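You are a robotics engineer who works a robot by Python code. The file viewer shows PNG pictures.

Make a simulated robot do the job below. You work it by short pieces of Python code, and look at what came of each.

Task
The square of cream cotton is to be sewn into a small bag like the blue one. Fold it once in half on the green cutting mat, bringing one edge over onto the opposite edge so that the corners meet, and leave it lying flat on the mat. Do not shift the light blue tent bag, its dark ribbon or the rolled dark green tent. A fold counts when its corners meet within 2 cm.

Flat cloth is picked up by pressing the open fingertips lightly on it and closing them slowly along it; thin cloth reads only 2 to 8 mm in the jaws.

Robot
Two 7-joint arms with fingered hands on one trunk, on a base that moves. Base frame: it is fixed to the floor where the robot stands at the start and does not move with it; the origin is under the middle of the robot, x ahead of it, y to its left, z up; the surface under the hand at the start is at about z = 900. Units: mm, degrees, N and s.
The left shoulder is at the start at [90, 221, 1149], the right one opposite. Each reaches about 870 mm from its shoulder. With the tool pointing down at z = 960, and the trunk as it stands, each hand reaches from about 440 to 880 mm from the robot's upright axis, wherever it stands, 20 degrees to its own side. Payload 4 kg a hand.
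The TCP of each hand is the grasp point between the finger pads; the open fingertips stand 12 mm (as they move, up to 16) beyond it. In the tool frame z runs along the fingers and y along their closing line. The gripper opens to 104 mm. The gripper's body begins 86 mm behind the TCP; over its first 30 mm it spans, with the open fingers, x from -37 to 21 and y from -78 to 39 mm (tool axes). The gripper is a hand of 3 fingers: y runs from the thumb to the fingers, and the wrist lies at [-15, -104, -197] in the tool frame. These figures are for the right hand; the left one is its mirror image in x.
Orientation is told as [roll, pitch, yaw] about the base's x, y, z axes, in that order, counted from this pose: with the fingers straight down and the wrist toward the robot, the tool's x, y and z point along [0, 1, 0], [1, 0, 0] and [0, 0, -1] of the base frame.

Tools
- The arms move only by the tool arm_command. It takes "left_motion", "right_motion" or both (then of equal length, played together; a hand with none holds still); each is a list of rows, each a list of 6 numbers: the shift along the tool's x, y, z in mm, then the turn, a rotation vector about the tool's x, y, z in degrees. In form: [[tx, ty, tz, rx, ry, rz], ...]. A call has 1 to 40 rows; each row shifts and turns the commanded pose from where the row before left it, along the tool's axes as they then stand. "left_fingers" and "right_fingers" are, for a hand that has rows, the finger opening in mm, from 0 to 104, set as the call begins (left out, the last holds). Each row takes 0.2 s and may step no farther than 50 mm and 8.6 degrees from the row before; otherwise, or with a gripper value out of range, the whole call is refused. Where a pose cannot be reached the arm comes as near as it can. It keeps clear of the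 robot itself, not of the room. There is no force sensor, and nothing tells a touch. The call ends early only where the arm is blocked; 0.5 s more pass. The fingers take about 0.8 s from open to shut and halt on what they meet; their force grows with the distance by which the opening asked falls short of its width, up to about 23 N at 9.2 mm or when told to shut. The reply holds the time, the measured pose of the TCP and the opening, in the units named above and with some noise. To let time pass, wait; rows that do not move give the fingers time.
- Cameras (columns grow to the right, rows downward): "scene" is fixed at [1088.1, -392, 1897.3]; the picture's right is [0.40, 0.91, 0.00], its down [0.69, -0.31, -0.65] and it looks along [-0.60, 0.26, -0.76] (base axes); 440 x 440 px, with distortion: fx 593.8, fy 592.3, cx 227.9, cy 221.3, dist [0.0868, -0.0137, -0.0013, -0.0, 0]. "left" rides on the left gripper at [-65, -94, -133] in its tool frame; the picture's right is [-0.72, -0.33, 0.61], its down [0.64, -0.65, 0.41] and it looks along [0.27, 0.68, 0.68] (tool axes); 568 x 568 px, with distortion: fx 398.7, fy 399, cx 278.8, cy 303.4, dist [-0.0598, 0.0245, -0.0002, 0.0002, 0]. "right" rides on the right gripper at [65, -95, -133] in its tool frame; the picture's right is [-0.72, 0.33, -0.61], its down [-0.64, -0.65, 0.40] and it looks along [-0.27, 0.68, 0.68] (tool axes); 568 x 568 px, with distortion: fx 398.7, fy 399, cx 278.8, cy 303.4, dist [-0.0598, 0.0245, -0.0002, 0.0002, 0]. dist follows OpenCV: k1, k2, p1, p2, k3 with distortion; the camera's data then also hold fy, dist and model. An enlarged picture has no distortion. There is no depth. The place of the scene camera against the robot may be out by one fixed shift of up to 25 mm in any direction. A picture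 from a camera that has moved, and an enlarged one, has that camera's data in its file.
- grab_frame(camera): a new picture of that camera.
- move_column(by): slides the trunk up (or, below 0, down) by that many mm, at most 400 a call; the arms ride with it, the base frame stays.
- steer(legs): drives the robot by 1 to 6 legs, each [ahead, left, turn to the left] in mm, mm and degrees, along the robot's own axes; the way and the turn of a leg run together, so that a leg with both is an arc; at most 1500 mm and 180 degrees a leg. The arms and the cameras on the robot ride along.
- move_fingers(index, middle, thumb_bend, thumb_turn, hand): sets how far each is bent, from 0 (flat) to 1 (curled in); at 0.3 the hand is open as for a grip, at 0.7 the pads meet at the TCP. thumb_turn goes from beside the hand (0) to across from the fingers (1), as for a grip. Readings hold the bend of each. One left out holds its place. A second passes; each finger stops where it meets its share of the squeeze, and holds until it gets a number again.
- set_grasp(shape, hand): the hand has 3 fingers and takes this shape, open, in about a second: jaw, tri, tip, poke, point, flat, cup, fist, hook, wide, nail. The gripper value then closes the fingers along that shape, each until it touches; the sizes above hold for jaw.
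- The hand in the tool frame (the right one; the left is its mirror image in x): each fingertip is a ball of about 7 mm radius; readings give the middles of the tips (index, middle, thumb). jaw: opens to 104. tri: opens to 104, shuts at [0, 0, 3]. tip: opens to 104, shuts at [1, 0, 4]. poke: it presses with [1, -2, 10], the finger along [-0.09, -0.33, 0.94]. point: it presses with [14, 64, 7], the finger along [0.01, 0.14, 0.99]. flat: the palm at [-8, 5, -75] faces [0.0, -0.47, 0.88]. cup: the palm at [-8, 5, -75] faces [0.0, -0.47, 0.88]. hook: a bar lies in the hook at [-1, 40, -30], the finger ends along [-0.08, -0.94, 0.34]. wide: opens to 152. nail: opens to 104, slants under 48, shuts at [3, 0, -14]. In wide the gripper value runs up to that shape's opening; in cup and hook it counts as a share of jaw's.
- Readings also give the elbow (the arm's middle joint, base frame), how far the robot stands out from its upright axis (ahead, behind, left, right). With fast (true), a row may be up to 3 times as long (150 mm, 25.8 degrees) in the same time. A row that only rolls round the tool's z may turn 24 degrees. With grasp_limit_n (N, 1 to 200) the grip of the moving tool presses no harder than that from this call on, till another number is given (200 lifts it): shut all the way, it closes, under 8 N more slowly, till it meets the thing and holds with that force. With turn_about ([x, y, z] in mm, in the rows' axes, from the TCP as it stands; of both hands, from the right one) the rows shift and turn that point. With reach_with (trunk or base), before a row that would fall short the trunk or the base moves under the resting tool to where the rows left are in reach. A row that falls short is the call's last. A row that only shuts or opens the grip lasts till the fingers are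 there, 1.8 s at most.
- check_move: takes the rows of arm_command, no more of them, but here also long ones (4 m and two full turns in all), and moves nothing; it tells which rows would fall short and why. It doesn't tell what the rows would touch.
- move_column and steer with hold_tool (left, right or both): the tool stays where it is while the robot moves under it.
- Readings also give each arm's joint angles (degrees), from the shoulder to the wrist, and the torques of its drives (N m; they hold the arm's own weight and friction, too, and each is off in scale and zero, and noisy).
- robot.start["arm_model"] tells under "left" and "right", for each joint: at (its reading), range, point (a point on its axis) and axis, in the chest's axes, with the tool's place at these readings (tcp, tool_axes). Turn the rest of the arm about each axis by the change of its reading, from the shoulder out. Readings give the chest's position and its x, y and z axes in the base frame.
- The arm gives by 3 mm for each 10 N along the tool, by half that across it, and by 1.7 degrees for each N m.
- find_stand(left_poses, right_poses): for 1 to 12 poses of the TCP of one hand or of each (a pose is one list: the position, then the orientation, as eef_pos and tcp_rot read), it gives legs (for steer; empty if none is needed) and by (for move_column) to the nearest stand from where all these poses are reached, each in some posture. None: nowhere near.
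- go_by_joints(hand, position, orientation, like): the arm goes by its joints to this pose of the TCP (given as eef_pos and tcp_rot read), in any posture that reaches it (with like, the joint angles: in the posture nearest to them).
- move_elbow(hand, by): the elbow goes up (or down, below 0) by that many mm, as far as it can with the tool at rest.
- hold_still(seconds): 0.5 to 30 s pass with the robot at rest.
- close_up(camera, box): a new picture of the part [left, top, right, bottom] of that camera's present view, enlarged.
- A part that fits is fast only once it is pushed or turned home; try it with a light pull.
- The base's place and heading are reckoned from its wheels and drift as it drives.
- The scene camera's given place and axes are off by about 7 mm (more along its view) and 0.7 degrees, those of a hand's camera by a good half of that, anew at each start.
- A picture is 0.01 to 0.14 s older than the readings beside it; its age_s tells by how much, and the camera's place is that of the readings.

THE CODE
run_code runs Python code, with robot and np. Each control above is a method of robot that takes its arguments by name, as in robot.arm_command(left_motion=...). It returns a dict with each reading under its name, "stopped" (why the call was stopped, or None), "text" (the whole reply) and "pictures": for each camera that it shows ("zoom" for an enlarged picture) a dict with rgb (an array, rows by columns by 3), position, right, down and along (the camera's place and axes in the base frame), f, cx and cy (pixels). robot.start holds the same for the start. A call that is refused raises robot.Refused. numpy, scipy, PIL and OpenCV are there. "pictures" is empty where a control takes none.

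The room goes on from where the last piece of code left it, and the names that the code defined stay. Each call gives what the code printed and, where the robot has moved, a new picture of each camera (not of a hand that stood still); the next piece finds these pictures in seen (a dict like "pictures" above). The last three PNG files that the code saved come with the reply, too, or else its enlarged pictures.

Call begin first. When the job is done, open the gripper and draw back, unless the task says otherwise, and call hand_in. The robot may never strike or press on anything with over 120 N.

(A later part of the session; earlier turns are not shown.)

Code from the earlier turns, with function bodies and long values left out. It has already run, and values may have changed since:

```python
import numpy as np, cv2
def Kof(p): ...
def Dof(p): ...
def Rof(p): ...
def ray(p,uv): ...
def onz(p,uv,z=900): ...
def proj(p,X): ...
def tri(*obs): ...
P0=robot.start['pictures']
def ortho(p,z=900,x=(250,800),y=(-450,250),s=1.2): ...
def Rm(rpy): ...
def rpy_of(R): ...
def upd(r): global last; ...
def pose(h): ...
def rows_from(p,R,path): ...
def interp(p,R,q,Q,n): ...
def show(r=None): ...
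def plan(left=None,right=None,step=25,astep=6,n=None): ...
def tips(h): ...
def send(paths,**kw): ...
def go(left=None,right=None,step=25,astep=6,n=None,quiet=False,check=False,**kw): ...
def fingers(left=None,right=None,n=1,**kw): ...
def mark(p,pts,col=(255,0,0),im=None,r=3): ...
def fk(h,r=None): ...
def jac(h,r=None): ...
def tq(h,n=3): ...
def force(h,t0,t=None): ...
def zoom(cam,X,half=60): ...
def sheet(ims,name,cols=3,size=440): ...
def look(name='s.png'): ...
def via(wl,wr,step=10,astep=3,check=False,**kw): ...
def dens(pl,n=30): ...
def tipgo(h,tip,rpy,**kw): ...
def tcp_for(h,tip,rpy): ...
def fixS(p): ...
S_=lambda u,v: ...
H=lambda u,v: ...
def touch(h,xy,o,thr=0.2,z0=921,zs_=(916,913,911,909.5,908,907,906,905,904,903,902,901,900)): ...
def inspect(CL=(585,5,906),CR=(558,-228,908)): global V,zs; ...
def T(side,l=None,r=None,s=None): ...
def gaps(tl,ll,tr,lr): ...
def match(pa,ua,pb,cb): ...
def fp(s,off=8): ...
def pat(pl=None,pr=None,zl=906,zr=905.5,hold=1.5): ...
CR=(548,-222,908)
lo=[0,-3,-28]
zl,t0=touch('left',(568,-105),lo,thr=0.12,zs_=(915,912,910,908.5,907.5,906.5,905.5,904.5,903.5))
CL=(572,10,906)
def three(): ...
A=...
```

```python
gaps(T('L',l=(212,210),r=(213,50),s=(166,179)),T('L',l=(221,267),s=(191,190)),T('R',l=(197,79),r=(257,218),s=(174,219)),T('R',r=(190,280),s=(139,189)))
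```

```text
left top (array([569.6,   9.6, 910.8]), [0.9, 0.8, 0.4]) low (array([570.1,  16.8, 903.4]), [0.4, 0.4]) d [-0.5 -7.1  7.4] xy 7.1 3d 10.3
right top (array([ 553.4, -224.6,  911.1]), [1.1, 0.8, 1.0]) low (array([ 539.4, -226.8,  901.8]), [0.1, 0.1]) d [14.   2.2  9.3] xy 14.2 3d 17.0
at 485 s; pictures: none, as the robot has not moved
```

```python
ro=[0,0,15]
go(left=tcp_for('left',[520,-20,985],[0,0,-35]),right=tcp_for('right',[558,-176,945],ro),step=12,quiet=True)
zr,t0r=touch('right',(558,-176),ro,thr=0.12,zs_=(915,912,910,908.5,907.5,906.5,905.5,904.5,903.5))
for x,y in ((554,-176.5),(551,-177)):
    tipgo('right',[x,y,zr],ro,step=1,quiet=True);print(tips('right')[0],force('right',t0r))
upd(robot.hold_still(seconds=1))
tipgo('right',[551,-177,918],ro,step=2,quiet=True)
tipgo('right',[548,-180,955],ro,step=8,quiet=True)
go(left=tcp_for('left',[520,60,985],[0,0,-35]),right=tcp_for('right',[495,-262,990],[0,0,18]),step=15,quiet=True)
upd(robot.hold_still(seconds=10))
inspect(CL=(572,10,906),CR=(548,-222,908))
```

```text
right touch cmd z 907.5 tip [ 559.2 -174.6  908.2] [0.02, -0.2, 0.02] [0.2 0.3 1.3]
[ 555.7 -175.8  909.2] [-0.1  0.4  1.6]
[ 551.9 -175.1  907.5] [1.  0.2 0.6]
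at 512 s; pictures: scene, right, o.png, s.png
```

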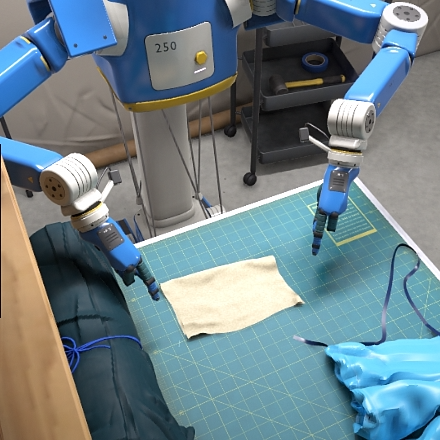

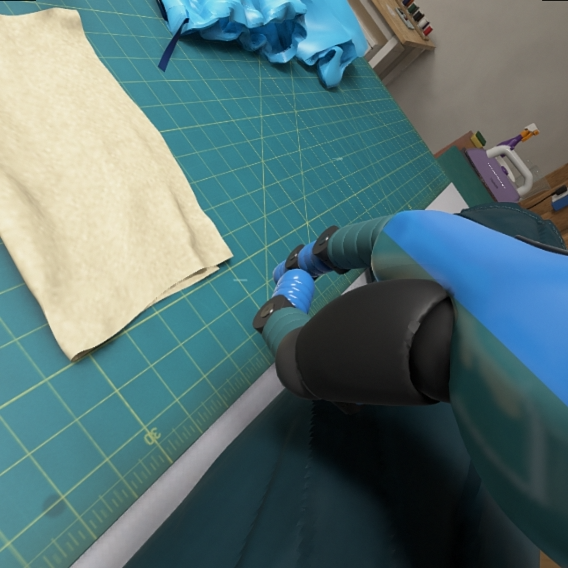

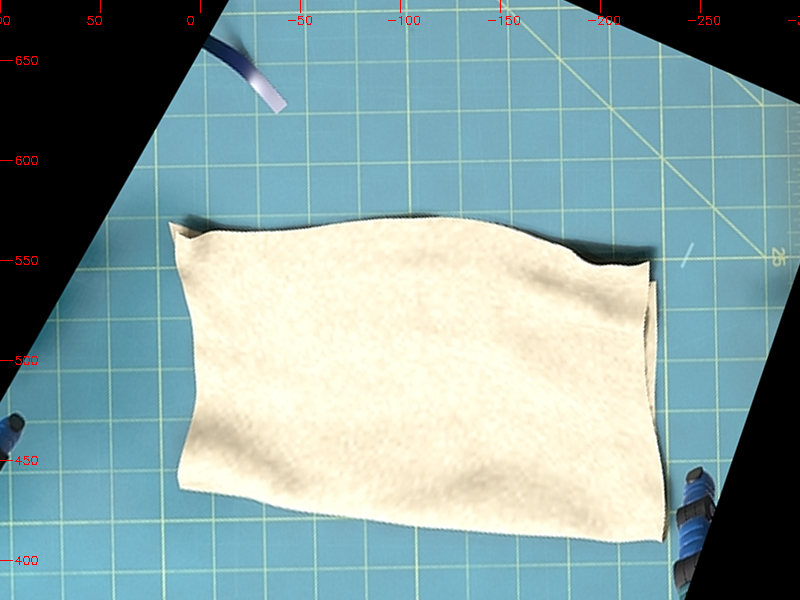

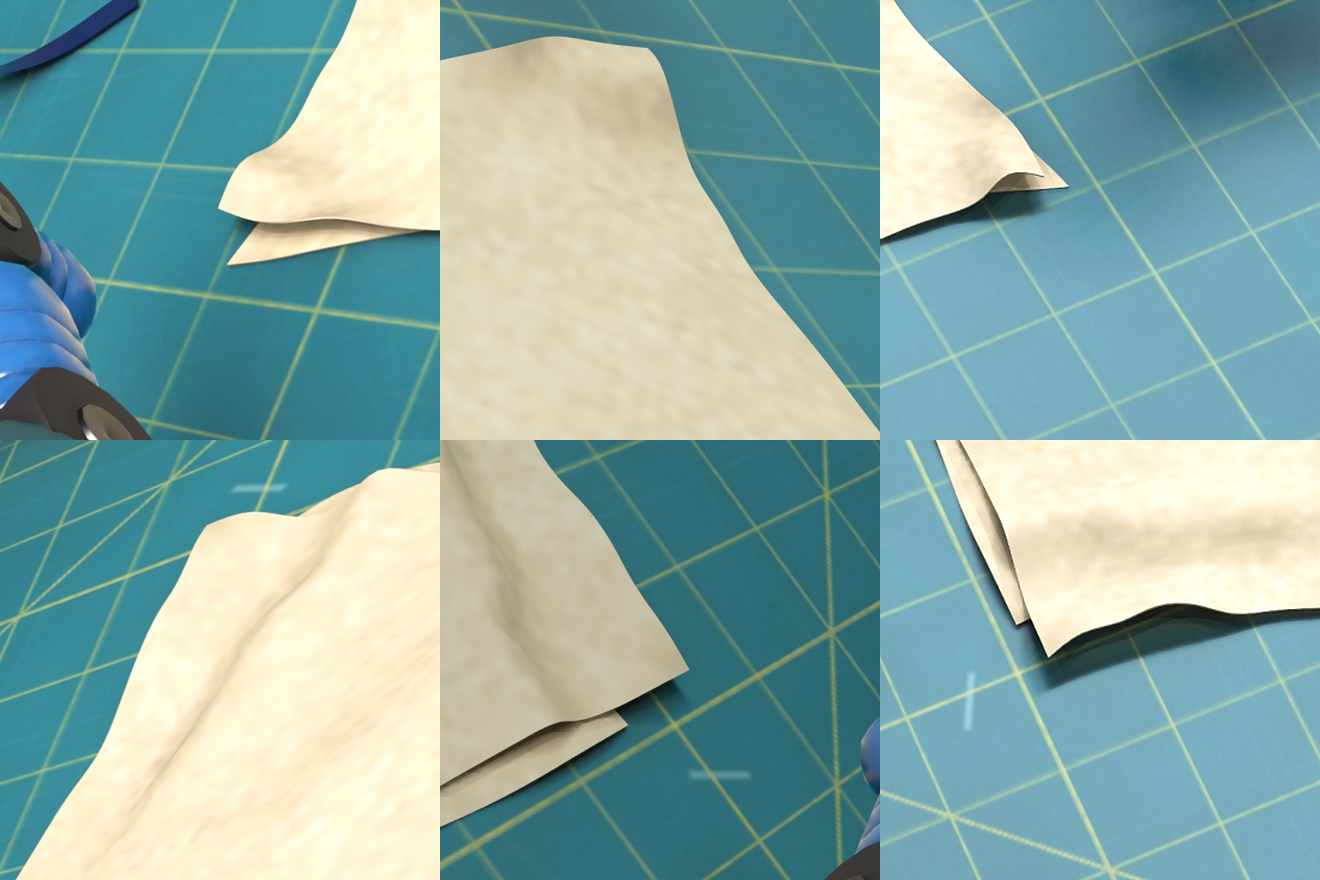

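```python
gaps(T('L',l=(218,208),r=(208,48),s=(164,176)),T('L',l=(227,265),s=(189,187)),T('R',l=(207,85),r=(249,230),s=(169,217)),T('R',r=(188,286),s=(136,185)))
lo=[0,-3,-28]
go(left=tcp_for('left',[568,-115,945],lo),step=12,quiet=True)
zl,t0=touch('left',(568,-115),lo,thr=0.15,zs_=(915,912,910,908.5,907.5,906.5,905.5,904.5,903.5))
def three(): return [fixS(zoom('scene',CL,25)),fixS(zoom('scene',CR,25)),zoom('right',CR,50)]
A=three()
for x,y in ((566.5,-117),(565,-118.5)):
    tipgo('left',[x,y,zl-0.5],lo,step=1,quiet=True);print(tips('left')[0],force('left',t0))
    A+=three()
sheet(A,'s.png')
```

```text
left top (array([568.7,   9.6, 910.6]), [0.9, 1.0, 0.5]) low (array([569.2,  16.8, 903.3]), [0.4, 0.4]) d [-0.5 -7.2  7.3] xy 7.2 3d 10.3
right top (array([ 551.7, -225.2,  909.4]), [1.0, 0.6, 0.9]) low (array([ 538.2, -227.2,  901.8]), [0.0, 0.0]) d [13.4  2.1  7.6] xy 13.6 3d 15.6
left touch cmd z 907.5 tip [ 562.9 -116.1  907.8] [0.09, -0.3, 0.03] [-0.7  0.2  3.9]
[ 563.1 -117.   908.3] [0.  0.4 3.3]
[ 561.2 -118.1  907.4] [ 0.3 -0.3  1.9]
at 523 s; pictures: scene, left, s.png
```

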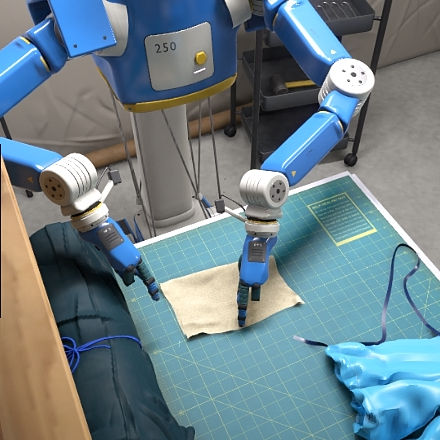

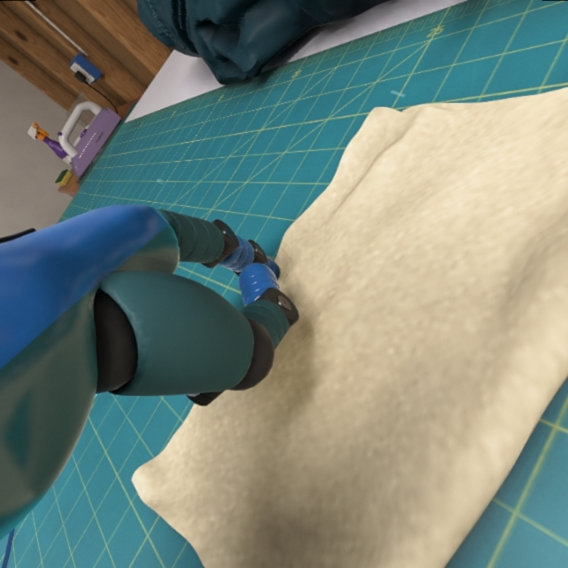

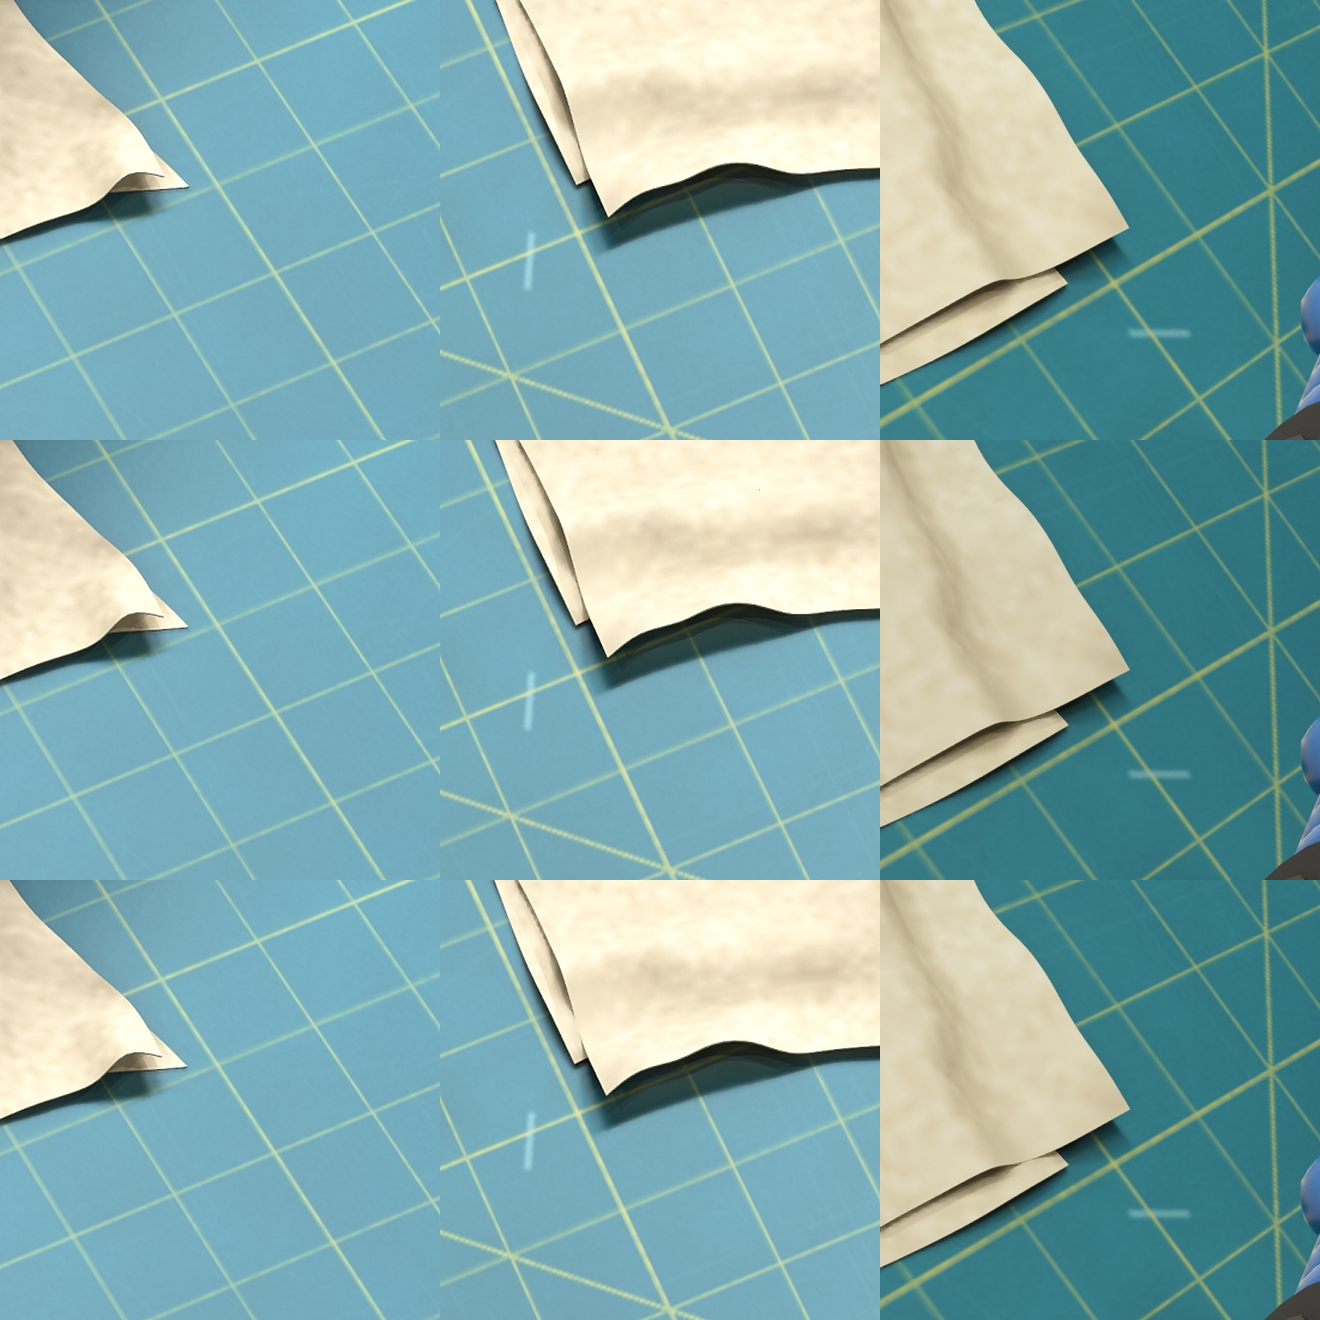

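```python
A=[]
for x,y in ((564.5,-120.5),(564,-122.5)):
    tipgo('left',[x,y,zl-0.5],lo,step=1,quiet=True);print(tips('left')[0],force('left',t0))
    A+=three()
sheet(A,'s.png')
```

```text
[ 560.7 -122.9  909.1] [0.2 0.5 3.1]
[ 561.9 -122.9  908.6] [ 1.1 -0.1  3.4]
at 525 s; pictures: scene, left, s.png
```

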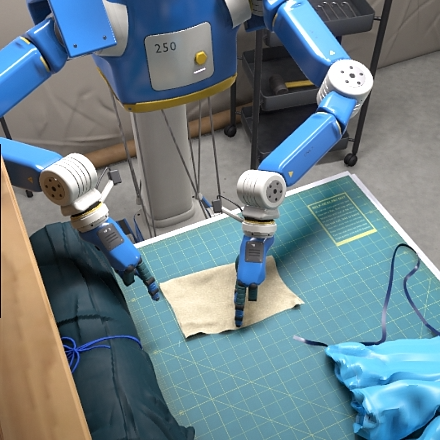

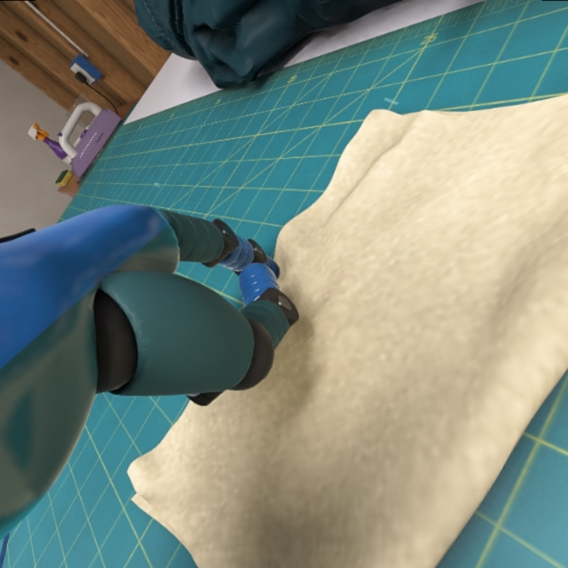

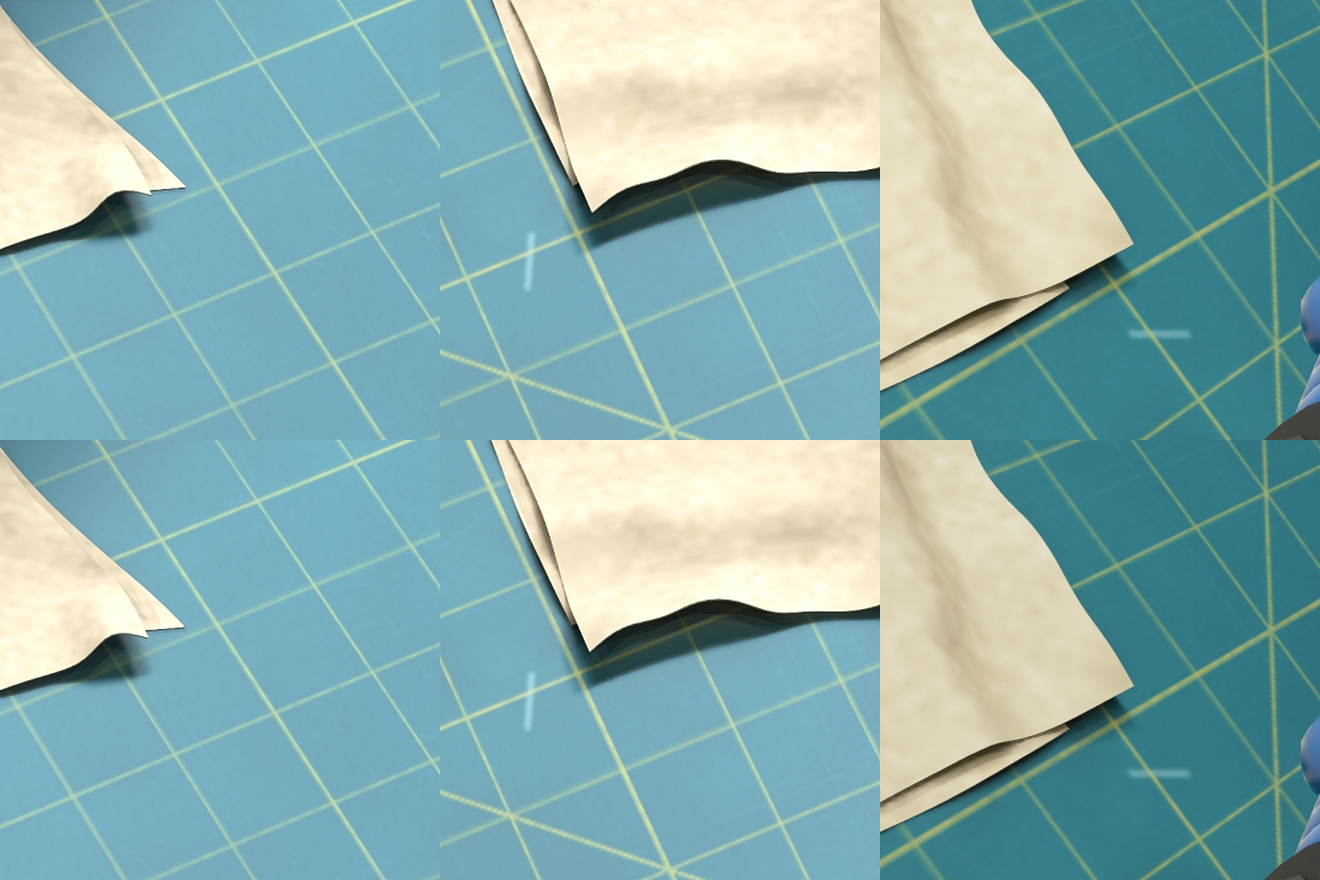

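```python
tipgo('left',[564,-122.5,918],lo,step=2,quiet=True)
tipgo('left',[560,-118,955],lo,step=8,quiet=True)
go(left=tcp_for('left',[520,60,985],[0,0,-35]),step=12,quiet=True)
upd(robot.hold_still(seconds=15))
inspect(CL=(572,10,906),CR=(548,-222,908))
```

```text
at 546 s; pictures: scene, left, o.png, s.png
```

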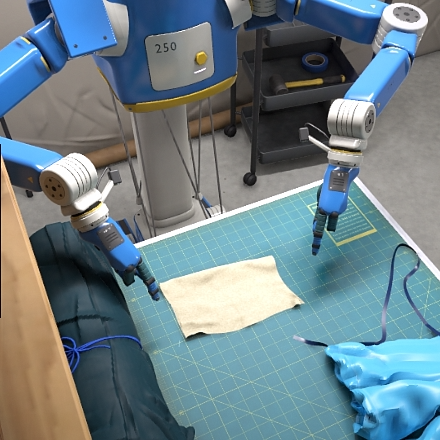

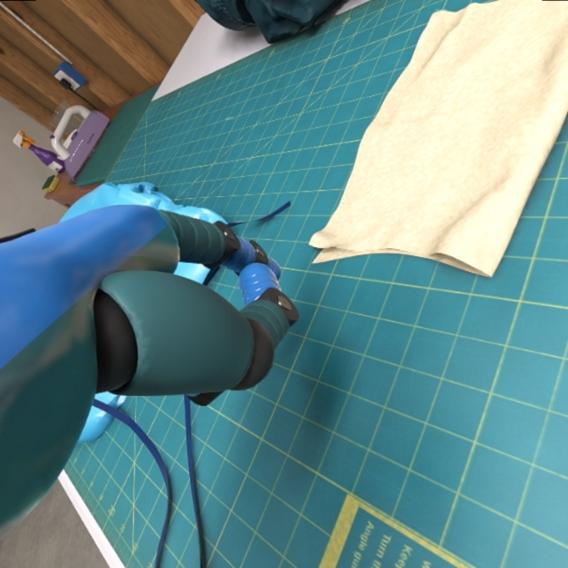

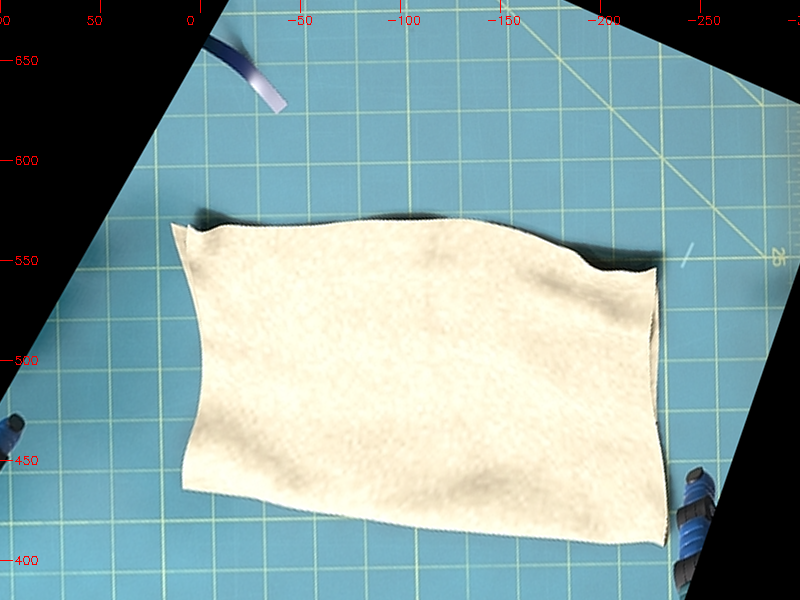

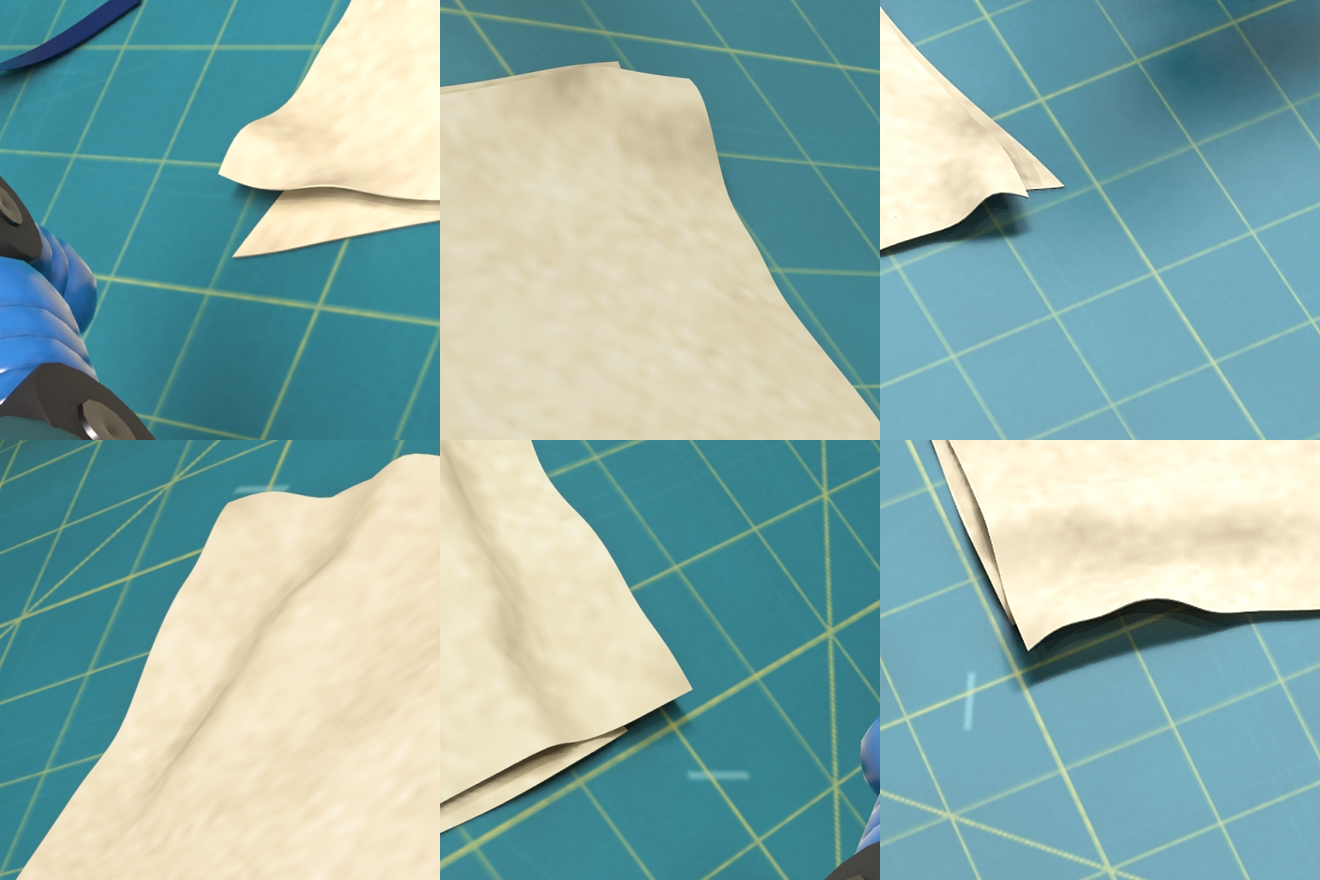

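```python
gaps(T('L',l=(218,174),r=(249,79),s=(149,197)),T('L',l=(233,257),r=(178,62),s=(184,186)),T('R',l=(228,63),r=(252,249),s=(148,211)),T('R',r=(187,291),s=(133,185)))
go(left=[430,110,1090,0,0,-10],right=[390,-250,1100,0,0,10],step=20,quiet=True)
upd(robot.set_grasp(shape='jaw',hand='left'));upd(robot.set_grasp(shape='jaw',hand='right'))
go(left=[350,150,1130,0,0,0],right=[330,-260,1130,0,0,0],step=20,left_fingers=104,right_fingers=104)
upd(robot.hold_still(seconds=10))
now=robot.grab_frame(camera='scene')['pictures']['scene']
bl=cv2.addWeighted(np.ascontiguousarray(now['rgb']),0.5,np.ascontiguousarray(P0['scene']['rgb']),0.5,0)
zs=robot.close_up(camera='scene',box=[150,220,320,390])['pictures']['zoom']
sheet([P0['scene'],bl,cv2.absdiff(np.ascontiguousarray(now['rgb']),np.ascontiguousarray(P0['scene']['rgb'])),zs,zoom('scene',(572,10,906),25),zoom('scene',(548,-222,908),25)],'s.png')
```

```text
left top (array([572. ,   3.2, 911.1]), [0.9, 1.1, 0.6]) low (array([568.3,  15.1, 902.9]), [0.9, 1.1, 0.6]) d [  3.7 -11.8   8.2] xy 12.4 3d 14.9
right top (array([ 548.6, -229. ,  910.7]), [1.6, 0.8, 1.4]) low (array([ 537.9, -227.9,  901.6]), [0.1, 0.1]) d [10.7 -1.1  9.1] xy 10.8 3d 14.1
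t 552.3 stopped None
left [345.3, 151.3, 1126.0] [-0.2, -0.1, -0.2] w 100.4 elbow [140.2, 468.3, 1266.4] q [76.7, 73.4, -51.1, 131.9, 71.6, -89.1, 74.7]
right [331.8, -260.5, 1129.6] [-0.1, -0.1, 0.4] w 97.3 elbow [49.1, -527.5, 1230.9] q [44.9, 86.4, -18.7, 133.0, 76.4, -85.7, 56.7]
at 563 s; pictures: scene, right, left, s.png
```

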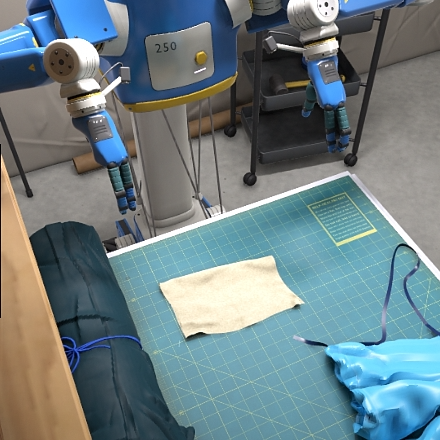

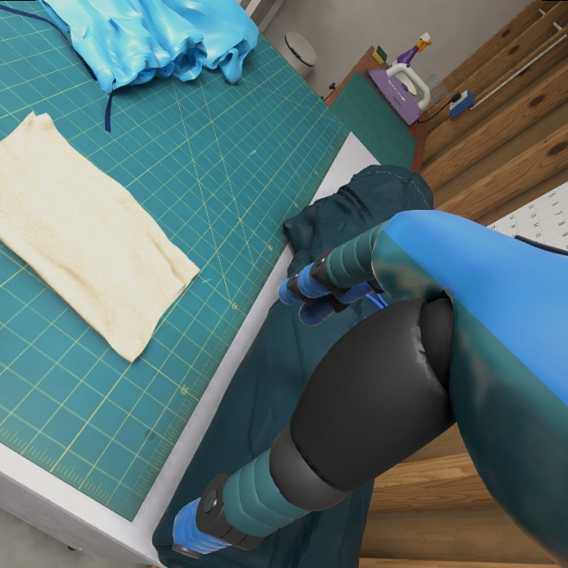

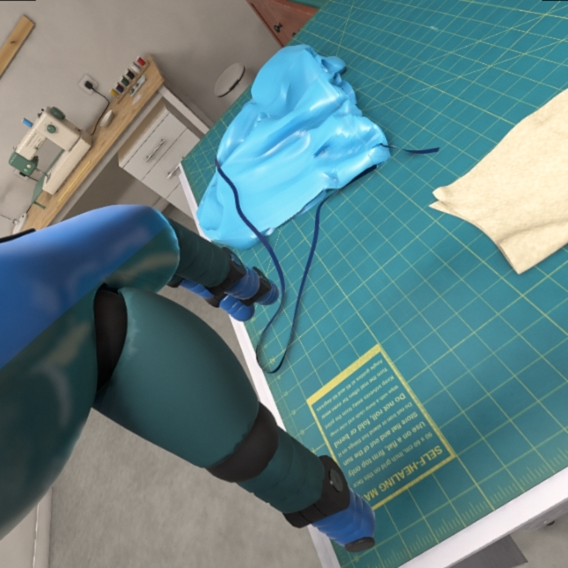

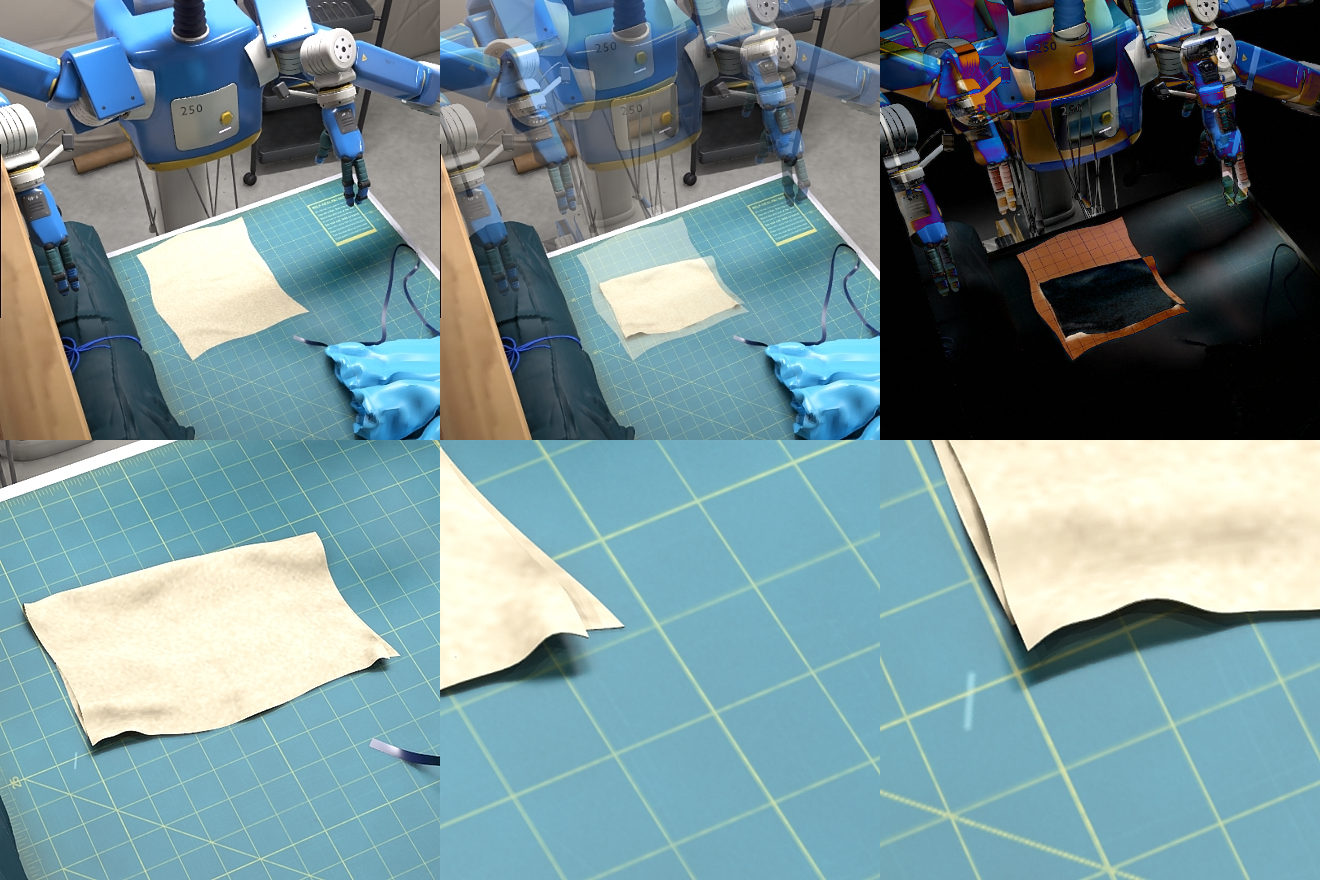

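Request:
hand_in()

```text
Handed in.
```

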